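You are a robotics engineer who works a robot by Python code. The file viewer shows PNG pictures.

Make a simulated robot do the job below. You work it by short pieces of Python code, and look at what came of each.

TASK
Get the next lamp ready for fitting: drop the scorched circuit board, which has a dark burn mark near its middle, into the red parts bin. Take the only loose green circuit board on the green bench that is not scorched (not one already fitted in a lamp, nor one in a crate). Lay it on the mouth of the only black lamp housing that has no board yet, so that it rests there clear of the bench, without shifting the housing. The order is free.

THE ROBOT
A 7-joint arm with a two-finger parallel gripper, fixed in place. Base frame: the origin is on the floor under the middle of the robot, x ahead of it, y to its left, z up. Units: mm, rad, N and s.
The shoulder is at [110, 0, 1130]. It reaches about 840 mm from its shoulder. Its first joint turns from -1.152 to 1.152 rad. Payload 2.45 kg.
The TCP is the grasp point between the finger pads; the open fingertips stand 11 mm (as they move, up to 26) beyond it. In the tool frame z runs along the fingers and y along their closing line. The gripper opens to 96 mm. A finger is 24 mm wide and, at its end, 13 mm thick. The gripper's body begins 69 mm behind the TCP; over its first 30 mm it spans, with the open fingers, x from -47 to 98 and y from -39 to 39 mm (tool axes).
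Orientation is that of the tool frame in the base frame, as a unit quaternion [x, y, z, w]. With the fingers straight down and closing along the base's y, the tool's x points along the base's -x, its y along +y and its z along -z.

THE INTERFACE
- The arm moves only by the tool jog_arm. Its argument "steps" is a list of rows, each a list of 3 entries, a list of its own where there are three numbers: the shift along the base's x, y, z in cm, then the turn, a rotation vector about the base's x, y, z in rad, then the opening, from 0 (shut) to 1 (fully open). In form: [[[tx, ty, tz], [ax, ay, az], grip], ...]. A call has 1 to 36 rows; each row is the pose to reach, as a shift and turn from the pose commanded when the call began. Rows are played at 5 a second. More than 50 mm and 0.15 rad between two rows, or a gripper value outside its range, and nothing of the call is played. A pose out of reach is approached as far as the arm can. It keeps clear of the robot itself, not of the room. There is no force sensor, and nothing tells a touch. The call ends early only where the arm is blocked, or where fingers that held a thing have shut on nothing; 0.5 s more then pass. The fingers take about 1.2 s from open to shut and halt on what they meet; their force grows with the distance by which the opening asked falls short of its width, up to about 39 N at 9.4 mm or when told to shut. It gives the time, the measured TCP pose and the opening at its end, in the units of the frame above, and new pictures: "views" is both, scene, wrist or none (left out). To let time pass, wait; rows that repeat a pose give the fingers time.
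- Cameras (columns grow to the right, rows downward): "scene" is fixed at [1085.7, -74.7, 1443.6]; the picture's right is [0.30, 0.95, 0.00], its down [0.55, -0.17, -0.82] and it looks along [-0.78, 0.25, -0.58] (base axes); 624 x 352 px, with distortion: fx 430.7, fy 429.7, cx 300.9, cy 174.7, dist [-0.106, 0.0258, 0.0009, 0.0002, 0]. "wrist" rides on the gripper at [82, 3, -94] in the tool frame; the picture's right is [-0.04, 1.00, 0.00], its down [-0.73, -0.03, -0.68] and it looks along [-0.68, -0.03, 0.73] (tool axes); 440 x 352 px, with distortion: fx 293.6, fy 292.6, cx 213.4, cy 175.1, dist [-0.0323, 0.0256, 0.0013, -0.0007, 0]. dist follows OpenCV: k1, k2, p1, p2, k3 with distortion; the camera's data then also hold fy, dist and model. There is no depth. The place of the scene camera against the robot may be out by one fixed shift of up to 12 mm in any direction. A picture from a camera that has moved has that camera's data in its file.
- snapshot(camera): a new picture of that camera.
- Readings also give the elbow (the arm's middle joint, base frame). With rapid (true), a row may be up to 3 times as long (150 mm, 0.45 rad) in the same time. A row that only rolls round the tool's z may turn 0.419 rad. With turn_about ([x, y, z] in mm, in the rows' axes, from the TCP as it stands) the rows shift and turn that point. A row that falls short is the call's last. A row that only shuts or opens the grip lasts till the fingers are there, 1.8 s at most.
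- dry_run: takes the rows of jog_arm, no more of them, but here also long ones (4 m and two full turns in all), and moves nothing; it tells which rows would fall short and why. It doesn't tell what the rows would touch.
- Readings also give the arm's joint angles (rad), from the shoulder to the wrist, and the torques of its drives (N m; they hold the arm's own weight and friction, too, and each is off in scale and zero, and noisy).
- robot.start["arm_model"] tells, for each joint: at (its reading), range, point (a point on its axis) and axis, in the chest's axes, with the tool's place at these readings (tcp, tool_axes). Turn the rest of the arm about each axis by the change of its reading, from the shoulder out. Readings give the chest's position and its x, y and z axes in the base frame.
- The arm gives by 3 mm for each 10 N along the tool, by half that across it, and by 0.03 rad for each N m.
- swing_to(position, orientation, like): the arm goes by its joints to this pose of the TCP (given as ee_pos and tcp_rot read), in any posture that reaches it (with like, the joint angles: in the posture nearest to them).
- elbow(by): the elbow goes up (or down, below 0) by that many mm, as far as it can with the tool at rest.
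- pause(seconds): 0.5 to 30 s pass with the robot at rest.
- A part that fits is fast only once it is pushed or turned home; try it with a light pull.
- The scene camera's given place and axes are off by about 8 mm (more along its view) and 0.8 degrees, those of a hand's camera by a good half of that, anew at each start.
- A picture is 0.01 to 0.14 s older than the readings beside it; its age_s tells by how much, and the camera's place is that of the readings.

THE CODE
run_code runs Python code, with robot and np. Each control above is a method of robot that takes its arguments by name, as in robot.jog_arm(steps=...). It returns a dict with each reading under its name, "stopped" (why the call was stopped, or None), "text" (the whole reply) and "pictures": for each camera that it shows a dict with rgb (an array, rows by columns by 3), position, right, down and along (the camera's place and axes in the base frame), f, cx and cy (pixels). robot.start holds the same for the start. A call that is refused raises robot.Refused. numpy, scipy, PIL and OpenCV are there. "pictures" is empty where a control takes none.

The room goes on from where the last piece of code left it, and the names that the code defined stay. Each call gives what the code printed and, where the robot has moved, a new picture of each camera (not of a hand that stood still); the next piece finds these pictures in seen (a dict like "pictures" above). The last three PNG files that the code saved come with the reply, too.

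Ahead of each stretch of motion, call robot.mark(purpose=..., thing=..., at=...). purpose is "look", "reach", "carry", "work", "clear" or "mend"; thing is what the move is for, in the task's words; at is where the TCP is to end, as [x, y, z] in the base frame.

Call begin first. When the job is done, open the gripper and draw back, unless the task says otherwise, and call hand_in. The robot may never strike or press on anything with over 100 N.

Request:
begin()

```text
The code runs in /workdir/runs/start0.
time_s: 0.0
ee_pos: [302.4, -149.3, 1137.0]
tcp_rot: [0.0, 1.0, 0.001, 0.0]
grip_width: 96.0
joint angles: [0.613, -0.206, -0.044, 2.203, -0.01, 1.145, -0.651]
joint torques: [0.17, -3.21, 0.37, -5.25, -0.02, -0.01, 0.04]
elbow: [77.4, 20.4, 1450.2]
chest position: [110.7, -0.9, 1130.5]
chest axes: [[1.0, 0.0, 0.0], [0.0, 1.0, 0.0], [0.0, 0.0, 1.0]]
at 0 s; pictures: scene, wrist
```

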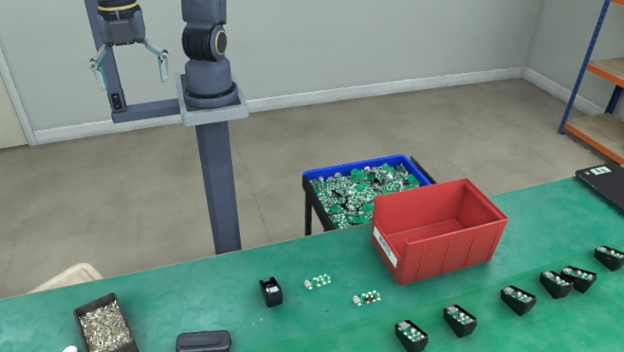

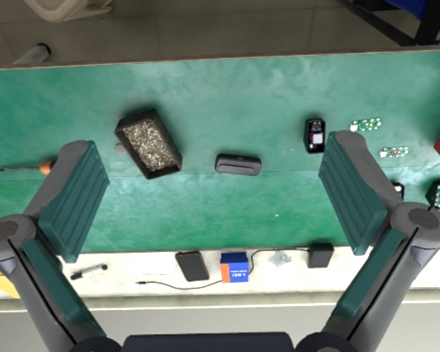

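```python
import cv2
from PIL import Image
S=robot.start
print(S.keys())
for k,v in S['pictures'].items():
    print(k,{a:(b if a!='rgb' else b.shape) for a,b in v.items()})
print(S['arm_model'])
def crop(img,box,sc,name):
    x0,y0,x1,y1=box
    im=Image.fromarray(img[y0:y1,x0:x1]).resize(((x1-x0)*sc,(y1-y0)*sc),Image.BICUBIC)
    im.save(name)
crop(S['pictures']['scene']['rgb'],(240,250,400,330),7,'a.png')
crop(S['pictures']['wrist']['rgb'],(290,100,440,220),7,'b.png')
crop(S['pictures']['scene']['rgb'],(0,0,624,352),2,'c.png')
```

```text
dict_keys(['stopped', 'text', 'time_s', 'ee_pos', 'tcp_rot', 'grip_width', 'joint angles', 'joint torques', 'elbow', 'chest position', 'chest axes', 'pictures', 'arm_model'])
scene {'position': array([1085.7,  -74.7, 1443.6]), 'right': array([0.3026, 0.9531, 0.    ]), 'down': array([ 0.5508, -0.1749, -0.8161]), 'along': array([-0.7779,  0.2469, -0.5779]), 'f': 430.7, 'cx': 300.9, 'cy': 174.7, 'fy': 429.7, 'dist': array([-0.106 ,  0.0258,  0.0009,  0.0002,  0.    ]), 'model': 'radial', 'age_s': 0.095, 'rgb': (352, 624, 3)}
wrist {'position': array([ 220.5, -147. , 1230.7]), 'right': array([3.960e-02, 9.992e-01, 4.000e-04]), 'down': array([ 0.7328, -0.0293,  0.6798]), 'along': array([ 0.6792, -0.0266, -0.7333]), 'f': 293.6, 'cx': 213.4, 'cy': 175.1, 'fy': 292.6, 'dist': array([-0.0323,  0.0256,  0.0013, -0.0007,  0.    ]), 'model': 'radial', 'age_s': 0.086, 'rgb': (352, 440, 3)}
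{'at': [0.61191, -0.20525, -0.04381, 2.20243, -0.00977, 1.14424, -0.65066], 'range': [[-1.11701, 1.11701], [-1.46608, 2.05949], [-2.56563, 2.56563], [0.03491, 2.56563], [-2.86234, 2.86234], [-2.00713, 2.00713], [-3.00197, 3.00197]], 'point': [[0.0, 0.0, -116.0], [0.0, 0.0, 0.0], [-16.1, 11.3, 94.7], [-32.2, 21.1, 321.3], [45.7, -38.6, 307.2], [192.3, -150.2, 223.5], [192.3, -150.2, 158.5]], 'axis': [[0.0, 0.0, -1.0], [0.5745, 0.8185, 0.0], [-0.1669, 0.1171, 0.979], [0.609, 0.7931, 0.0089], [0.7243, -0.5515, -0.4137], [0.6058, 0.7956, 0.0], [0.0, 0.0, -1.0]], 'slides': [False, False, False, False, False, False, False], 'tcp': [192.3, -150.2, 6.9], 'tool_axes': [[-1.0, 0.0, 0.0], [0.0, 1.0, 0.0], [0.0, 0.0, -1.0]]}
at 0 s; pictures: a.png, b.png, c.png
```

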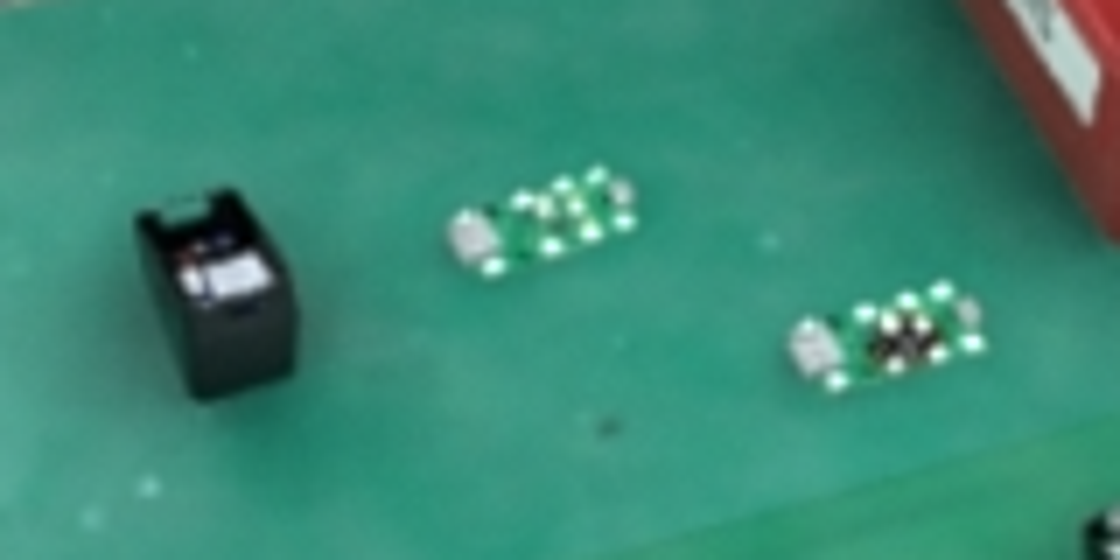

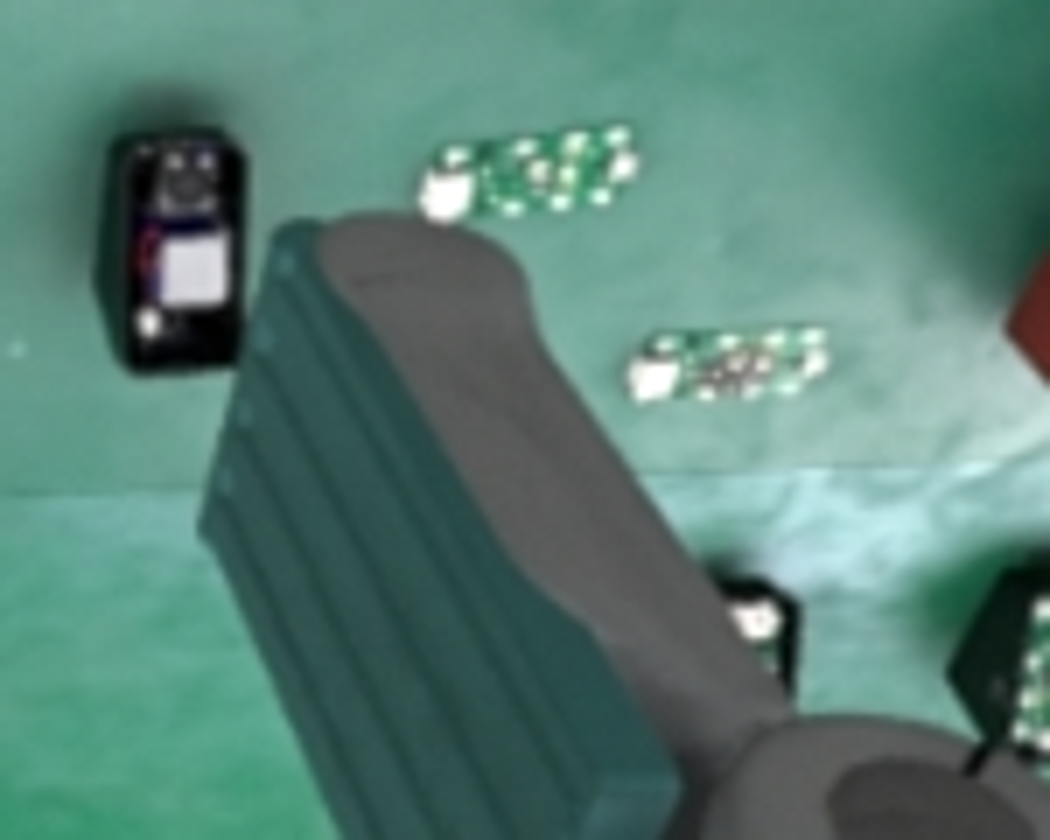

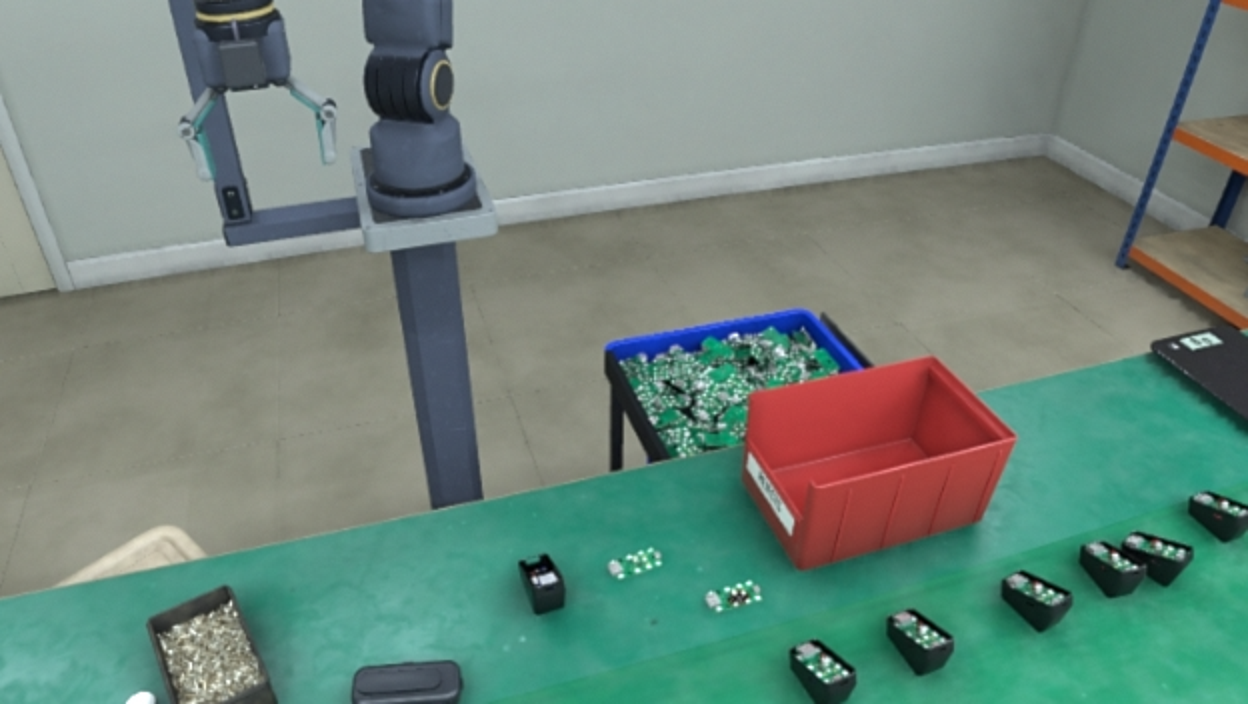

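```python
from scipy.spatial.transform import Rotation as Rot
def KD(p): return np.array([[p['f'],0,p['cx']],[0,p.get('fy',p['f']),p['cy']],[0,0,1.]]), np.array(p['dist'],float)
def Rm(p): return np.array([p['right'],p['down'],p['along']]).T
def ray(p,uv):
    K,D=KD(p)
    n=cv2.undistortPoints(np.array([[uv]],float),K,D)[0,0]
    d=Rm(p)@np.array([n[0],n[1],1.]); return np.array(p['position'],float), d/np.linalg.norm(d)
def onz(p,uv,z):
    o,d=ray(p,uv); return o+d*(z-o[2])/d[2]
def proj(p,X):
    K,D=KD(p); X=np.atleast_2d(np.array(X,float))
    c=(X-p['position'])@Rm(p)
    return cv2.projectPoints(c,np.zeros(3),np.zeros(3),K,D)[0][:,0]
def tri(obs):
    A=np.zeros((3,3));b=np.zeros(3);rs=[ray(p,uv) for p,uv in obs]
    for o,d in rs:
        M=np.eye(3)-np.outer(d,d);A+=M;b+=M@o
    X=np.linalg.solve(A,b)
    return X,[round(float(np.linalg.norm(np.cross(X-o,d))),1) for o,d in rs]
np.set_printoptions(precision=3,suppress=True)
sc0=S['pictures']['scene'];w0=S['pictures']['wrist']
def ca(x,y): return (240+(x+.5)/7-.5,250+(y+.5)/7-.5)
def cb(x,y): return (290+(x+.5)/7-.5,100+(y+.5)/7-.5)
for n,a,b in [('good usb',(473,238),(447,195)),('good far',(621,190),(626,163)),('bad usb',(815,348),(652,378)),('bad far',(967,313),(817,358)),('burn',(905,343),(735,370)),('white',(238,275),(195,270))]:
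    print(n,tri([(sc0,ca(*a)),(w0,cb(*b))]))
crop(sc0['rgb'],(380,230,624,352),5,'a.png')
crop(sc0['rgb'],(360,165,520,295),7,'b.png')
```

```text
good usb (array([539.729, 109.372, 764.165]), [2.8, 2.8])
good far (array([533.352, 157.273, 760.89 ]), [3.0, 3.0])
bad usb (array([606.518, 187.878, 764.034]), [2.6, 2.6])
bad far (array([604.72 , 236.766, 758.976]), [1.7, 1.7])
burn (array([608.852, 215.138, 758.547]), [2.3, 2.3])
white (array([548.108,  37.758, 783.571]), [2.9, 2.9])
at 0 s; pictures: a.png, b.png
```

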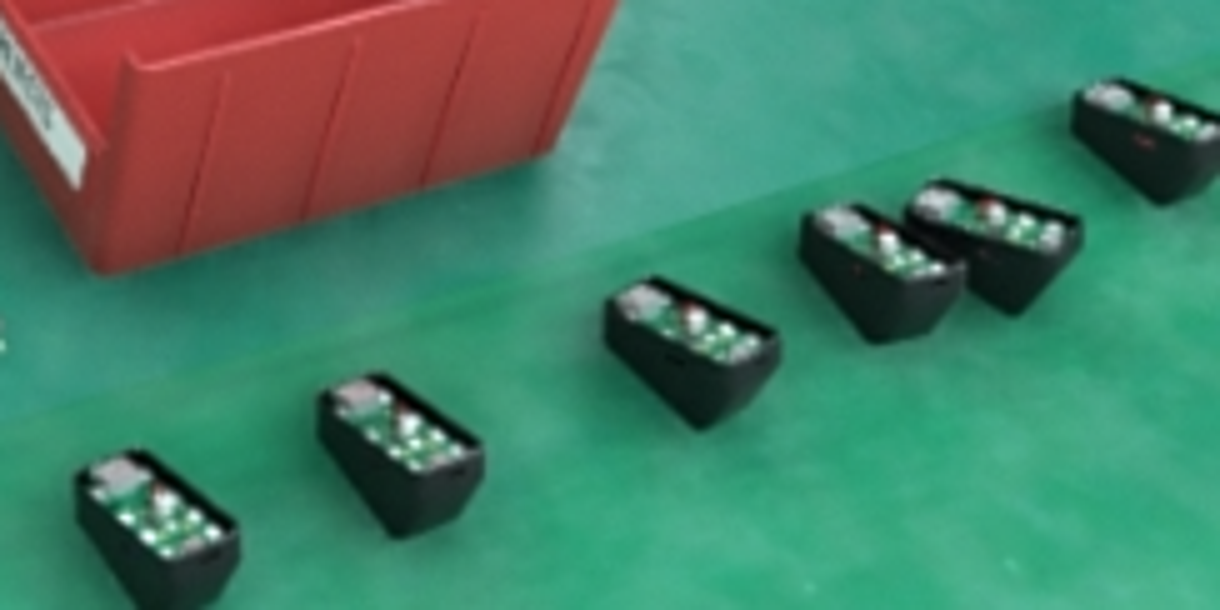

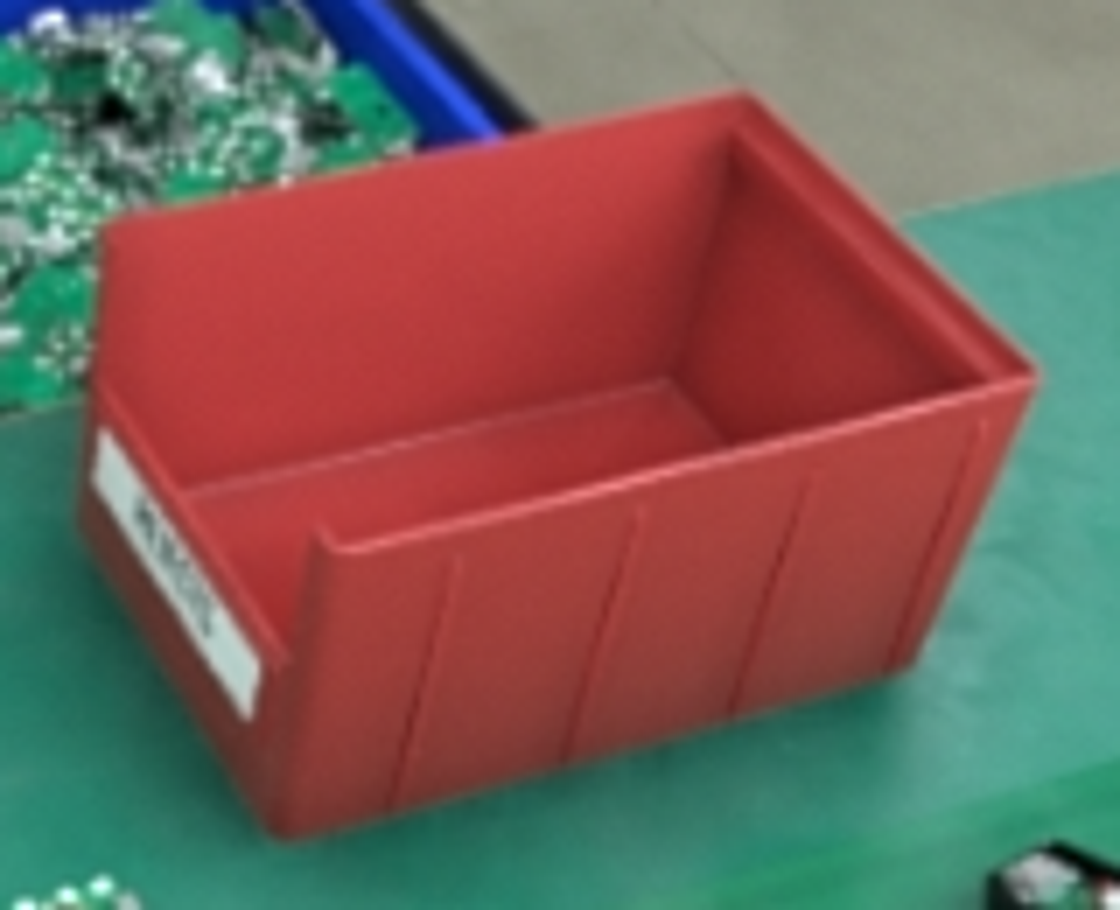

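```python
def cc(x,y): return (360+(x+.5)/7-.5,165+(y+.5)/7-.5)
zb=757
for n,a in [('fl',(280,838)),('fr',(915,665)),('bl',(78,530))]: print(n,onz(sc0,cc(*a),zb))
for z in (860,870,880):
    print(z,[onz(sc0,cc(*a),z).round() for a in [(335,550),(1037,375),(745,90),(105,222)]])
for n,a in [('h bl',(197,400)),('h br',(293,375))]: print(n,onz(sc0,ca(*a),zb))
for z in (790,795,800):
    print(z,[onz(sc0,ca(*a),z).round() for a in [(135,215),(232,187),(295,285),(190,315)]])
    print(z,[onz(w0,cb(*a),z).round() for a in [(128,135),(245,135),(240,365),(128,372)]])
R0=Rot.from_quat([0,1,0,0])
cmd={'p':np.array(S['ee_pos'],float),'R':Rot.from_quat(S['tcp_rot']),'g':1.0}
def yawR(deg): return Rot.from_euler('z',deg,degrees=True)*R0
def mkrows(P,Rs,G):
    return [[list(map(float,(p-cmd['p'])/10)),list(map(float,(r*cmd['R'].inv()).as_rotvec())),float(g)] for p,r,g in zip(P,Rs,G)]
def plan(p1,R1=None,g1=None,via=None,step=35,astep=0.12,nmin=2,ease=True):
    p0=cmd['p'];p1=np.array(p1,float);R1=cmd['R'] if R1 is None else R1;g1=cmd['g'] if g1 is None else g1
    C=[p0]+[np.array(v,float) for v in (via or [])]+[p1]
    def bez(t):
        Q=C
        while len(Q)>1: Q=[a*(1-t)+b*t for a,b in zip(Q[:-1],Q[1:])]
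        return Q[0]
    ts=np.linspace(0,1,200);B=np.array([bez(t) for t in ts]);L=np.r_[0,np.cumsum(np.linalg.norm(np.diff(B,axis=0),axis=1))]
    rv=(R1*cmd['R'].inv()).as_rotvec()
    n=max(nmin,int(np.ceil(1.2*max(L[-1]/step,np.linalg.norm(rv)/astep))))
    u=np.arange(1,n+1)/n
    s=0.6*u+0.4*(3*u**2-2*u**3) if ease else u
    P=[bez(np.interp(x*L[-1],L,ts)) if L[-1]>1e-6 else p1 for x in s]
    Rs=[Rot.from_rotvec(rv*x)*cmd['R'] for x in s]
    G=[cmd['g']+(g1-cmd['g'])*x for x in s]
    return P,Rs,G
log=[]
def play(P,Rs,G,views='both'):
    r=robot.jog_arm(steps=mkrows(P,Rs,G),views=views)
    cmd.update(p=np.array(P[-1]),R=Rs[-1],g=G[-1]);log.append(r)
    print(r['text']);return r
pl=plan([520,30,930],yawR(90))
print(len(pl[0]),robot.dry_run(steps=mkrows(*pl))['text'])
print(robot.dry_run(steps=mkrows([np.array([520,30,930.]),np.array([607,213,850.]),np.array([607,213,782.]),np.array([580,260,930.]),np.array([520,420,900.])],[yawR(90)]*5,[1]*5))['text'])
```

```text
fl [593.093 293.425 757.   ]
fr [595.536 517.591 757.   ]
bl [456.609 291.849 757.   ]
860 [array([580., 301., 860.]), array([582., 540., 860.]), array([428., 543., 860.]), array([427., 304., 860.])]
870 [array([589., 295., 870.]), array([590., 530., 870.]), array([440., 532., 870.]), array([439., 297., 870.])]
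880 [array([598., 288., 880.]), array([599., 519., 880.]), array([451., 522., 880.]), array([450., 291., 880.])]
h bl [564.759  23.144 757.   ]
h br [564.426  50.828 757.   ]
790 [array([523.,  17., 790.]), array([521.,  46., 790.]), array([560.,  54., 790.]), array([562.,  24., 790.])]
790 [array([501.,   7., 790.]), array([502.,  36., 790.]), array([576.,  51., 790.]), array([577.,  20., 790.])]
795 [array([527.,  17., 795.]), array([525.,  45., 795.]), array([564.,  53., 795.]), array([566.,  23., 795.])]
795 [array([498.,   5., 795.]), array([499.,  34., 795.]), array([572.,  49., 795.]), array([573.,  19., 795.])]
800 [array([532.,  16., 800.]), array([530.,  44., 800.]), array([568.,  52., 800.]), array([570.,  22., 800.])]
800 [array([495.,   4., 800.]), array([496.,  32., 800.]), array([568.,  46., 800.]), array([569.,  17., 800.])]
16 every row is in reach
every row is in reach
at 0 s; pictures: scene, wrist
```

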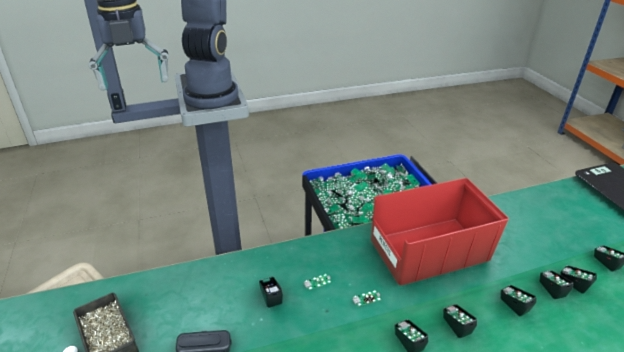

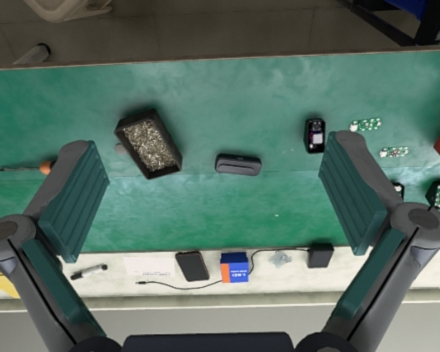

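```python
robot.mark(purpose='reach',thing='the scorched circuit board',at=[607,213,782])
r1=play(*plan([530,50,905],yawR(90),0.55))
w1=r1['pictures']['wrist'];sc1=r1['pictures']['scene']
crop(w1['rgb'],(0,0,440,352),3,'a.png')
crop(sc1['rgb'],(200,120,420,330),5,'b.png')
```

```text
time_s: 3.8
ee_pos: [529.8, 50.1, 905.3]
tcp_rot: [-0.706, 0.708, 0.0, 0.0]
grip_width: 52.7
joint angles: [0.115, 0.749, 0.304, 1.826, -0.353, 0.621, -1.166]
joint torques: [-0.36, -10.47, 1.95, -3.35, -0.08, -0.03, 0.06]
elbow: [351.7, -21.3, 1346.9]
joints allow a turn about the tool's z of: [5.236, -2.443]
chest position: [110.7, -0.9, 1130.5]
chest axes: [[1.0, 0.0, 0.0], [0.0, 1.0, 0.0], [0.0, 0.0, 1.0]]
at 4 s; pictures: scene, wrist, a.png, b.png
```

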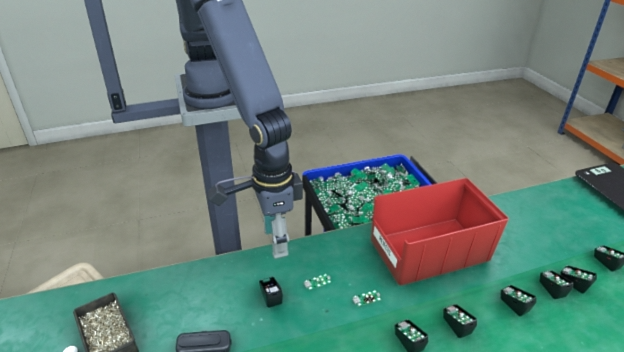

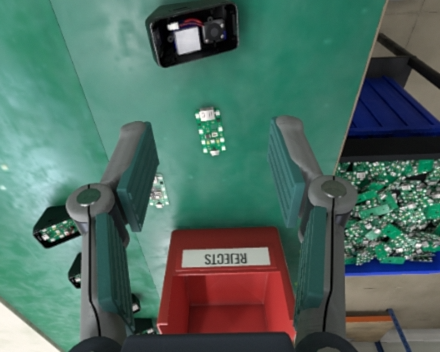

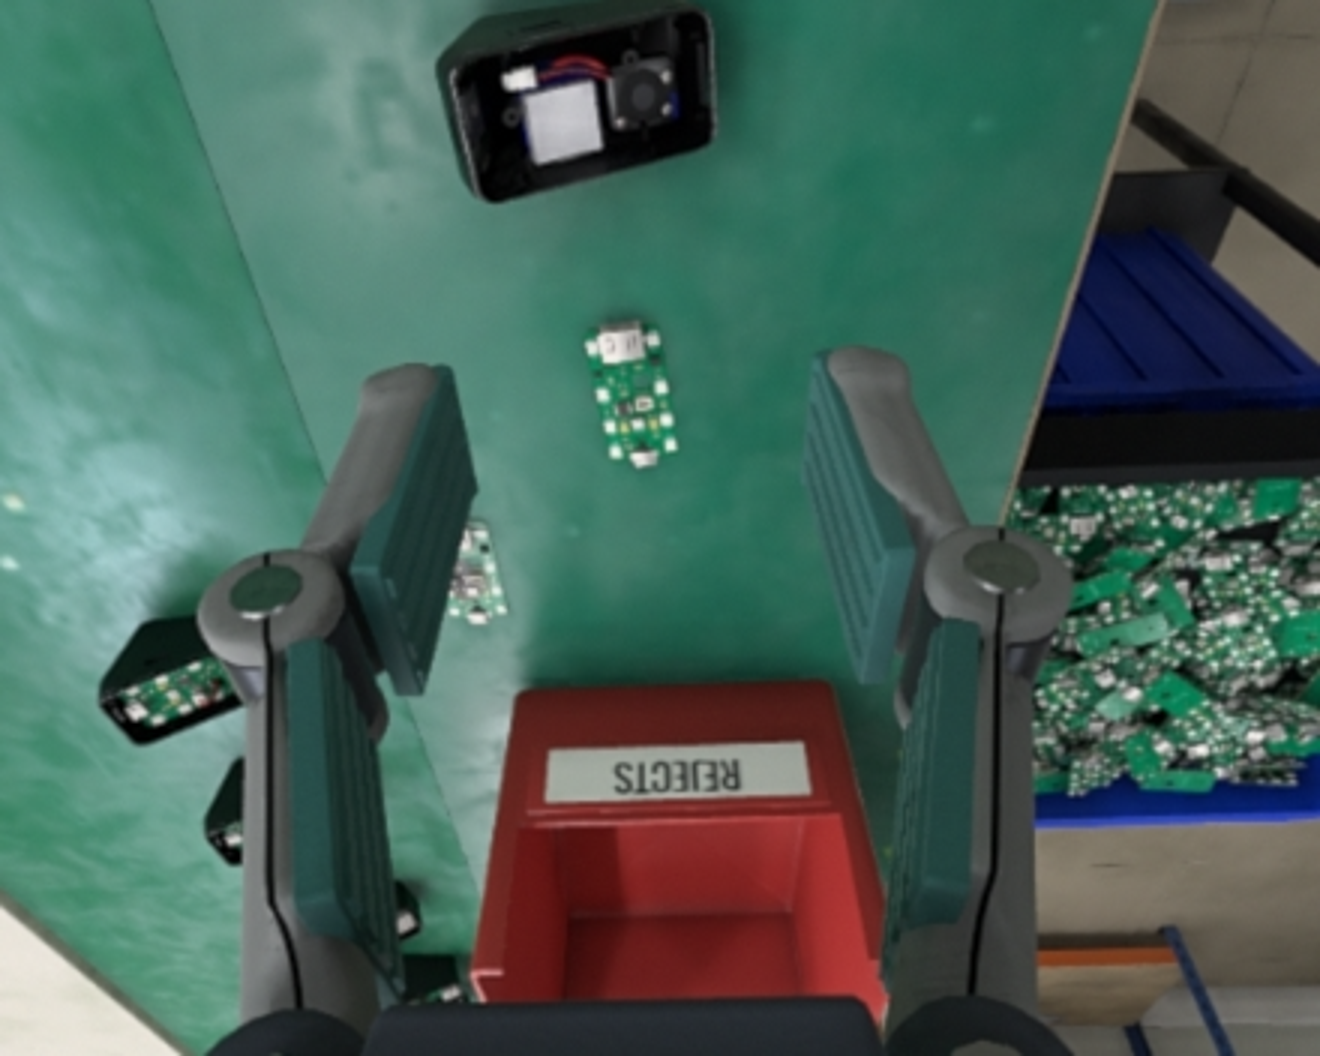

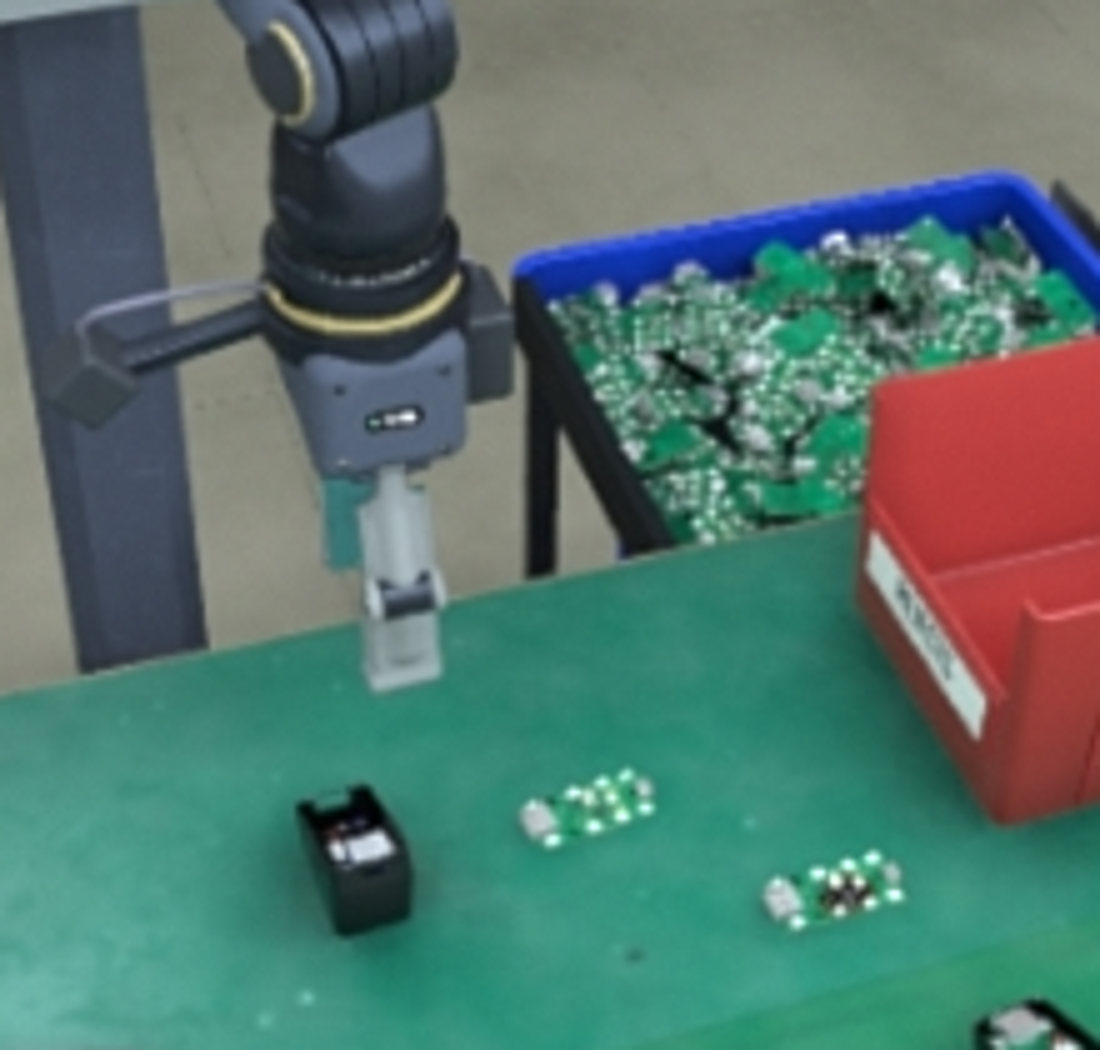

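```python
def avg(cam,n=6):
    ps=[robot.snapshot(camera=cam)['pictures'][cam] for _ in range(n)]
    p=dict(ps[-1]);p['rgb']=np.mean([q['rgb'].astype(float) for q in ps],0).round().astype(np.uint8);return p
w1=avg('wrist');sc1=avg('scene')
def gam(img,g=0.5): return (255*(img/255.)**g).astype(np.uint8)
crop(gam(w1['rgb']),(135,0,255,80),10,'a.png')
crop(w1['rgb'],(180,95,240,165),14,'b.png')
crop(gam(sc1['rgb']),(250,268,295,313),20,'c.png')
print({a:b for a,b in w1.items() if a!='rgb'})
```

```text
{'position': array([528. , -34.8, 999.1]), 'right': array([-0.999,  0.043,  0.   ]), 'down': array([0.032, 0.732, 0.681]), 'along': array([ 0.029,  0.68 , -0.733]), 'f': 293.6, 'cx': 213.4, 'cy': 175.1, 'fy': 292.6, 'dist': array([-0.032,  0.026,  0.001, -0.001,  0.   ]), 'model': 'radial', 'age_s': 0.086}
at 4 s; pictures: a.png, b.png, c.png
```

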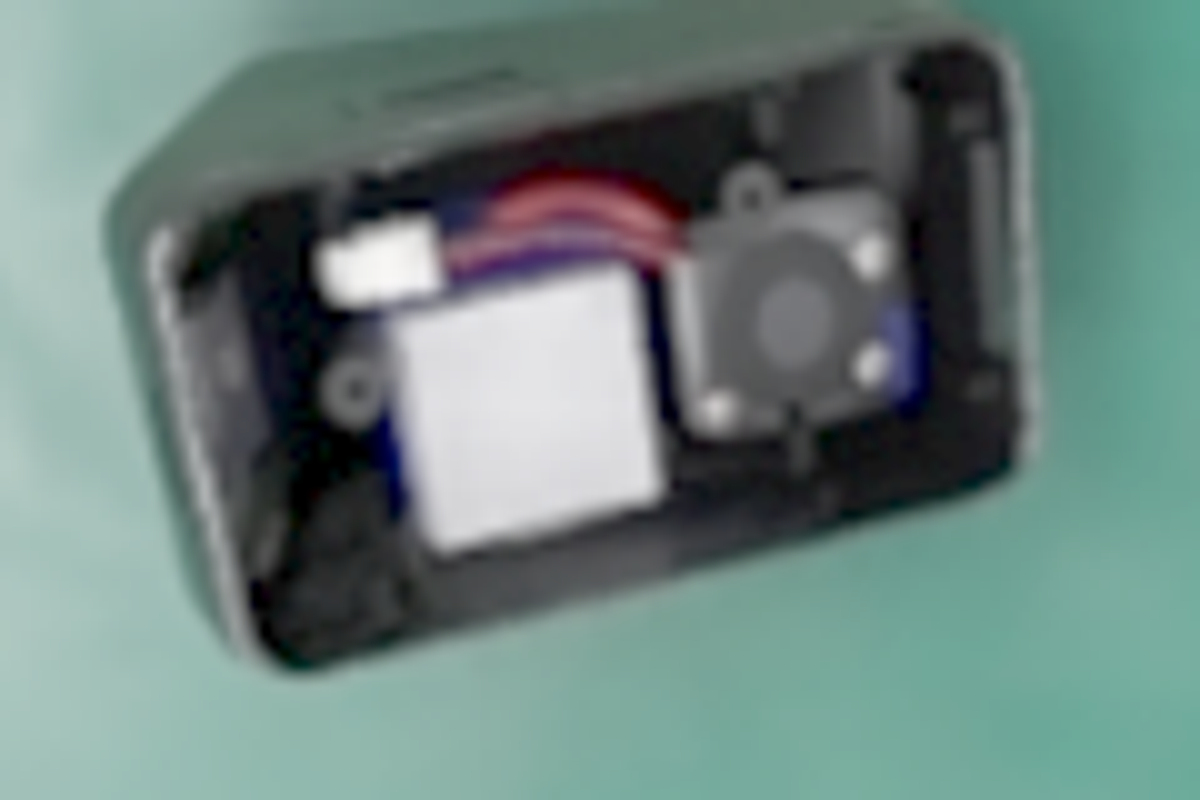

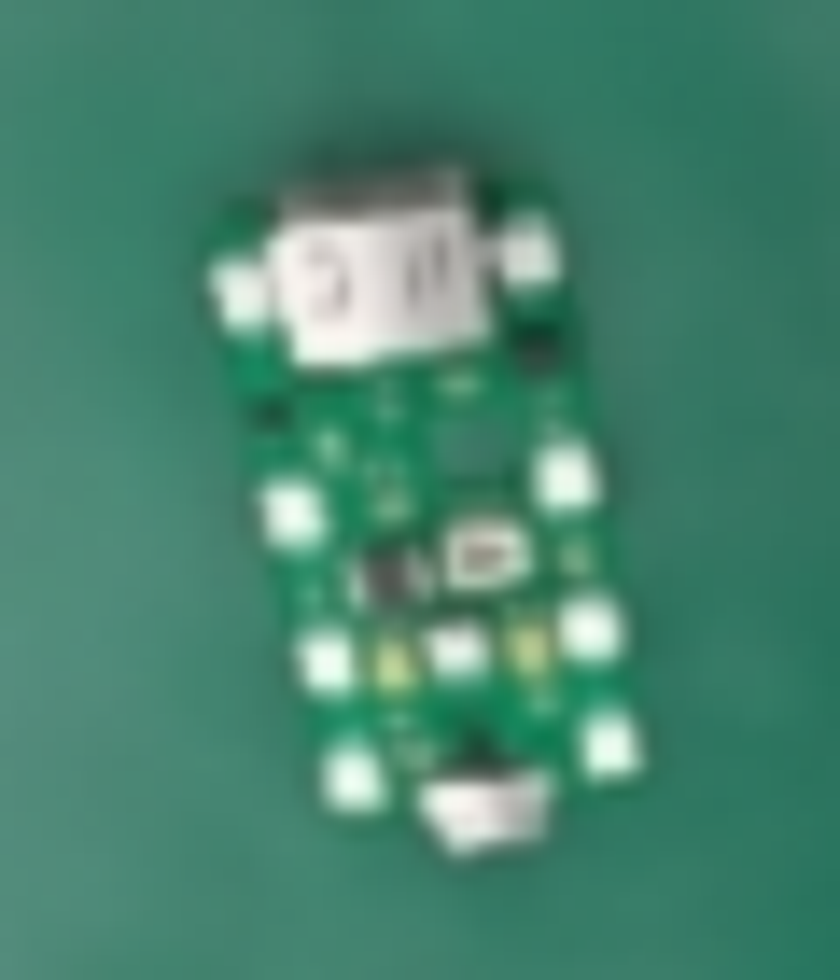

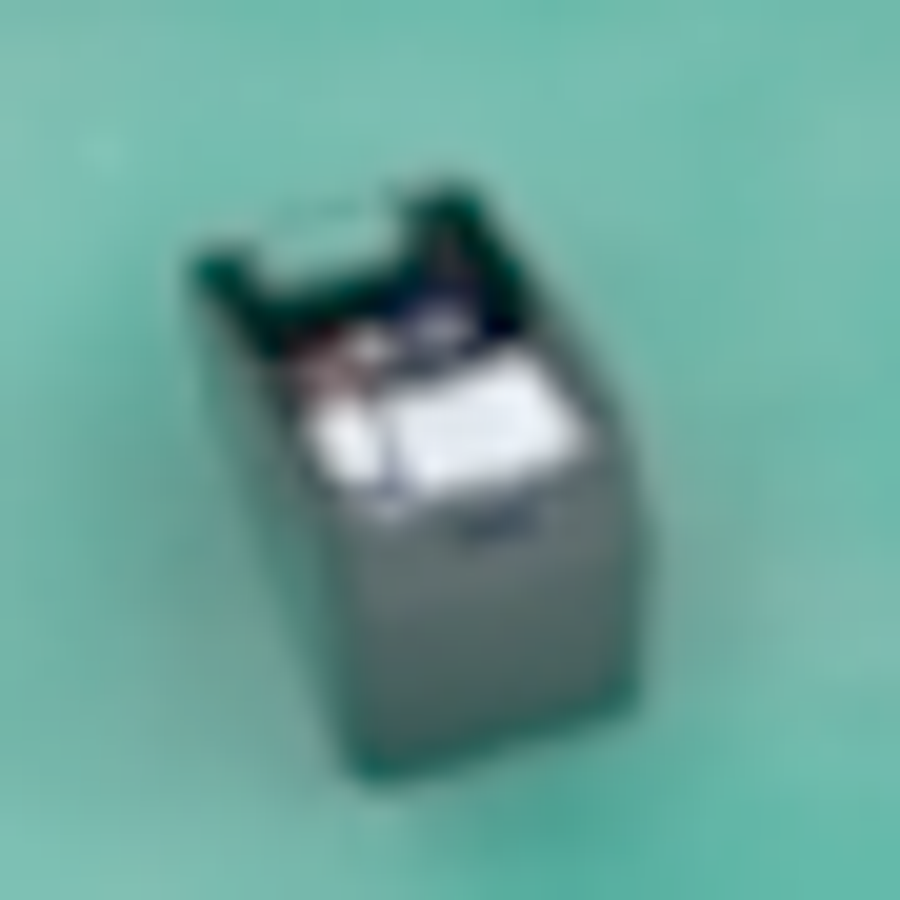

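```python
print({a:b for a,b in r1['pictures']['wrist'].items() if a!='rgb'})
q=robot.snapshot(camera='wrist');print(q['text']);print({a:b for a,b in q['pictures']['wrist'].items() if a!='rgb'})
def C(box,sc): return lambda x,y:(box[0]+(x+.5)/sc-.5,box[1]+(y+.5)/sc-.5)
A=C((135,0),10);B=C((180,95),14);Cc=C((250,268),20)
for n,a,c,b in [('white',(530,408),(485,425),(195,270)),('conn',(380,262),(345,440),(148,322)),('c -x-y',(1015,15),(185,250),(125,135)),('c -x+y',(1040,475),(465,175),(240,135)),('c +x+y',(250,695),(640,455),(245,365)),('c +x-y',(140,220),(345,535),(128,372))]:
    print(n,tri([(w1,A(*a)),(sc1,Cc(*c))]),tri([(w1,A(*a)),(w0,cb(*b))]),tri([(w1,A(*a)),(w0,cb(*b)),(sc1,Cc(*c))]))
for a,c in [((240,295),(493,266)),((293,513),(551,246)),((327,662),(590,233)),((352,778),(625,221)),((565,477),(523,200)),((590,630),(563,186)),((608,745),(597,175))]:
    print(tri([(w1,B(*a)),(sc0,ca(*c))]))
print(tri([(w1,B(378,280)),(w0,cb(447,195))]),tri([(w1,B(485,805)),(w0,cb(626,163))]))
```

```text
{'position': array([528. , -34.8, 999.1]), 'right': array([-0.999,  0.043,  0.   ]), 'down': array([0.032, 0.732, 0.681]), 'along': array([ 0.029,  0.68 , -0.733]), 'f': 293.6, 'cx': 213.4, 'cy': 175.1, 'fy': 292.6, 'dist': array([-0.032,  0.026,  0.001, -0.001,  0.   ]), 'model': 'radial', 'age_s': 0.086}
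taken
{'position': array([528. , -34.8, 999.1]), 'right': array([-0.999,  0.043,  0.   ]), 'down': array([0.032, 0.732, 0.681]), 'along': array([ 0.029,  0.68 , -0.733]), 'f': 293.6, 'cx': 213.4, 'cy': 175.1, 'fy': 292.6, 'dist': array([-0.032,  0.026,  0.001, -0.001,  0.   ]), 'model': 'radial', 'age_s': 0.086}
white (array([548.661,  37.675, 784.092]), [3.3, 3.3]) (array([549.282,  35.219, 781.688]), [0.2, 0.2]) (array([548.543,  36.886, 783.285]), [2.4, 1.9, 4.3])
conn (array([556.308,  23.182, 796.773]), [2.4, 2.4]) (array([556.912,  21.341, 794.034]), [0.1, 0.1]) (array([556.092,  22.494, 795.773]), [1.6, 1.8, 3.3])
c -x-y (array([514.566,  15.394, 779.996]), [3.4, 3.4]) (array([514.314,  13.925, 768.998]), [0.3, 0.3]) (array([512.31 ,  14.839, 774.775]), [2.9, 3.2, 5.1])
c -x+y (array([512.124,  45.506, 778.026]), [2.9, 2.9]) (array([512.546,  42.987, 773.636]), [1.0, 1.0]) (array([511.567,  44.362, 776.128]), [1.5, 3.2, 4.5])
c +x+y (array([568.771,  49.517, 799.63 ]), [1.8, 1.8]) (array([569.335,  48.428, 798.016]), [0.1, 0.1]) (array([568.706,  49.124, 799.217]), [1.3, 1.0, 2.3])
c +x-y (array([570.451,  19.417, 800.595]), [2.8, 2.8]) (array([571.312,  17.556, 797.171]), [0.2, 0.2]) (array([570.172,  18.769, 799.43 ]), [2.0, 1.8, 3.7])
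(array([549.063, 112.802, 760.69 ]), [2.7, 2.7])
(array([546.743, 131.289, 759.808]), [2.9, 2.9])
(array([545.295, 144.122, 759.577]), [2.5, 2.5])
(array([544.086, 155.38 , 759.176]), [2.7, 2.7])
(array([527.537, 129.39 , 759.369]), [2.9, 2.9])
(array([526.079, 142.528, 759.364]), [2.8, 2.8])
(array([524.894, 153.636, 758.811]), [3.0, 3.0])
(array([540.351, 107.228, 763.072]), [0.3, 0.3]) (array([535.307, 156.123, 757.597]), [0.2, 0.2])
at 4 s; pictures: none, as the robot has not moved
```

```python
for a in [(836,380),(894,364),(938,353),(972,343),(866,312),(907,300),(941,290)]: print(onz(sc0,ca(*a),759))
for a in [(493,266),(551,246),(590,233),(625,221),(523,200),(563,186),(597,175)]: print('g',onz(sc0,ca(*a),759))
print(onz(w0,cb(652,378),763),onz(w0,cb(817,358),757.6))
print(tri([(w1,(477/3-.33,618/3-.33)),(w0,cb(817,358))]))
crop(w1['rgb'],(110,105,330,245),6,'a.png')
```

```text
[613.723 193.674 759.   ]
[613.716 211.34  759.   ]
[614.091 224.703 759.   ]
[613.913 235.331 759.   ]
[594.407 211.4   759.   ]
[594.109 224.323 759.   ]
[593.852 235.132 759.   ]
g [545.898 115.85  759.   ]
g [543.981 134.237 759.   ]
g [542.849 146.68  759.   ]
g [541.715 157.985 759.   ]
g [525.006 132.185 759.   ]
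g [523.492 145.227 759.   ]
g [522.534 156.289 759.   ]
[606.851 185.551 763.   ] [605.442 235.697 757.6  ]
(array([607.493, 237.962, 756.537]), [1.2, 1.2])
at 4 s; pictures: a.png
```

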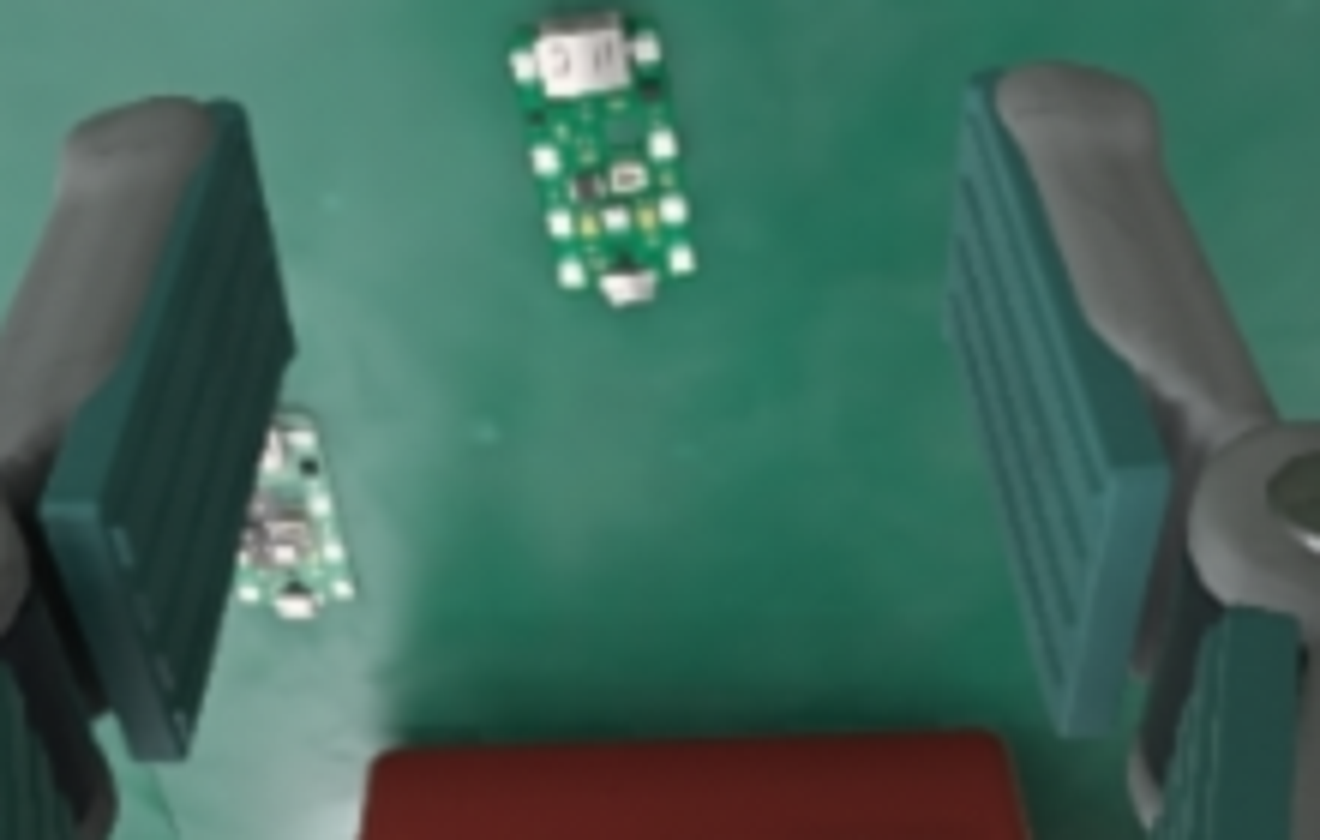

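```python
r2=play(*plan([607,209,820],yawR(91),0.42,via=[[595,185,860]]))
w2=avg('wrist');sc2=avg('scene')
print({a:b for a,b in w2.items() if a!='rgb'})
crop(w2['rgb'],(120,40,310,220),6,'a.png')
crop(sc2['rgb'],(320,220,440,330),8,'b.png')
```

```text
time_s: 5.7
ee_pos: [607.1, 208.4, 819.3]
tcp_rot: [0.713, -0.702, -0.002, 0.0]
grip_width: 40.2
joint angles: [-0.246, 1.201, 0.278, 1.175, -0.358, 0.812, -0.984]
joint torques: [0.67, -13.61, 2.11, -4.12, -0.11, -0.07, 0.08]
elbow: [407.0, 84.1, 1222.5]
joints allow a turn about the tool's z of: [4.712, -2.269]
chest position: [110.7, -0.9, 1130.5]
chest axes: [[1.0, 0.0, 0.0], [0.0, 1.0, 0.0], [0.0, 0.0, 1.0]]
{'position': array([605.8, 124.9, 912.5]), 'right': array([-1.   ,  0.025,  0.002]), 'down': array([0.02 , 0.733, 0.68 ]), 'along': array([ 0.016,  0.679, -0.734]), 'f': 293.6, 'cx': 213.4, 'cy': 175.1, 'fy': 292.6, 'dist': array([-0.032,  0.026,  0.001, -0.001,  0.   ]), 'model': 'radial', 'age_s': 0.078}
at 6 s; pictures: scene, wrist, a.png, b.png
```

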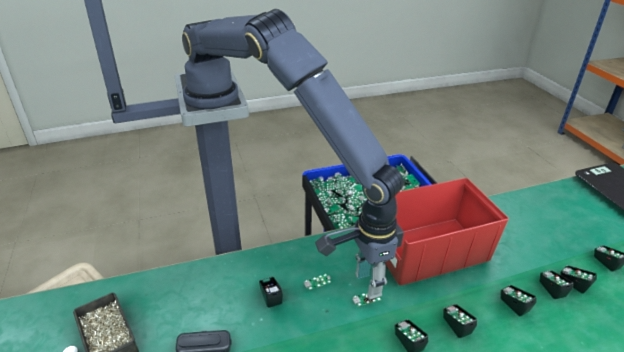

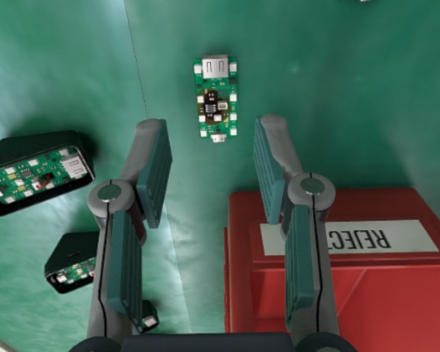

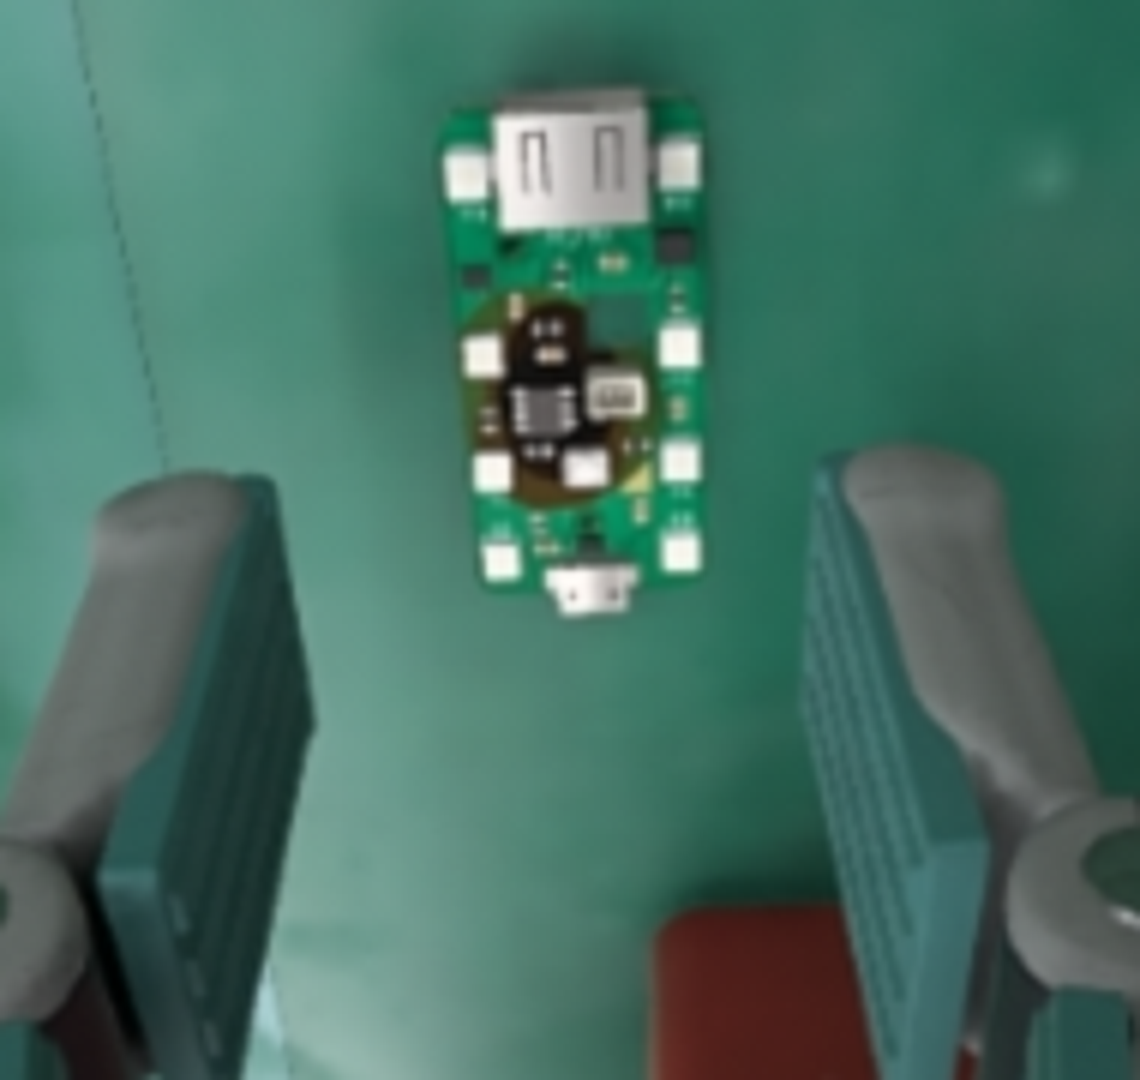

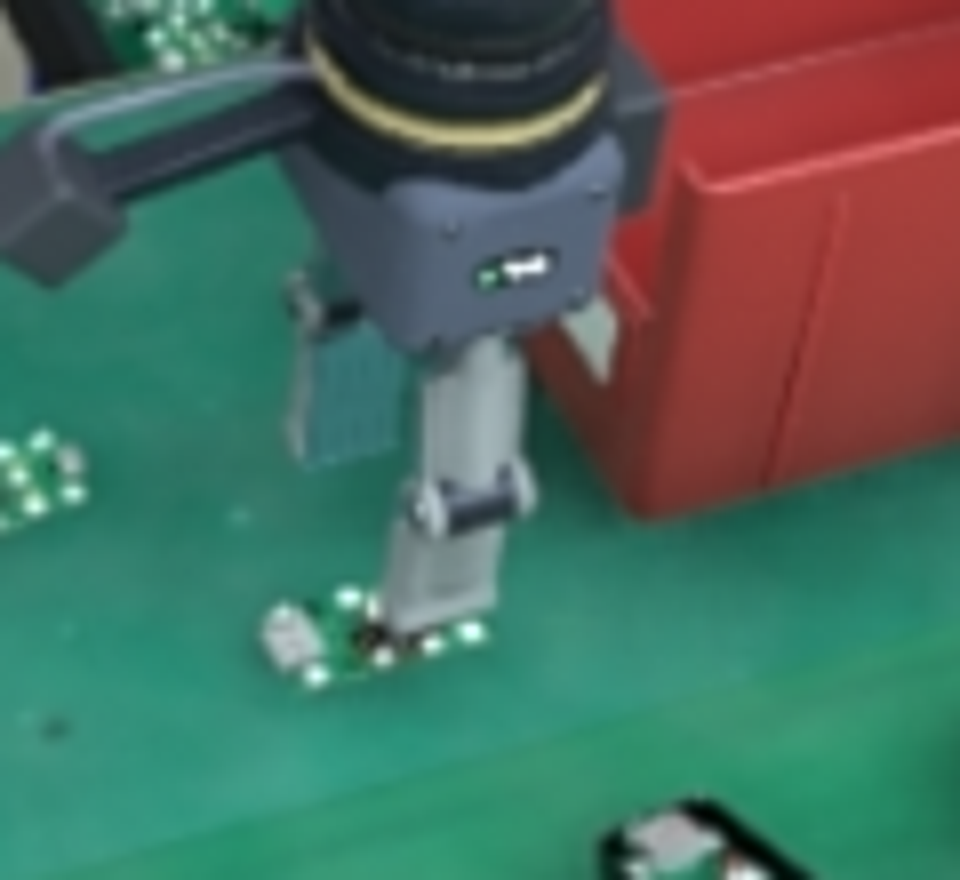

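```python
def panel(items,name,sc):
    ims=[Image.fromarray(img[b[1]:b[3],b[0]:b[2]]).resize(((b[2]-b[0])*sc,(b[3]-b[1])*sc),Image.BICUBIC) for img,b in items]
    W=sum(i.width for i in ims);H=max(i.height for i in ims);o=Image.new('RGB',(W,H));x=0
    for i in ims:o.paste(i,(x,0));x+=i.width
    o.save(name)
panel([(w0['rgb'],(30,130,120,270)),(w0['rgb'],(310,120,400,260))],'a.png',7)
panel([(w1['rgb'],(100,110,170,240)),(w1['rgb'],(255,110,325,240))],'b.png',8)
panel([(w2['rgb'],(115,105,185,235)),(w2['rgb'],(240,105,310,235))],'c.png',8)
```

```text
at 6 s; pictures: a.png, b.png, c.png
```

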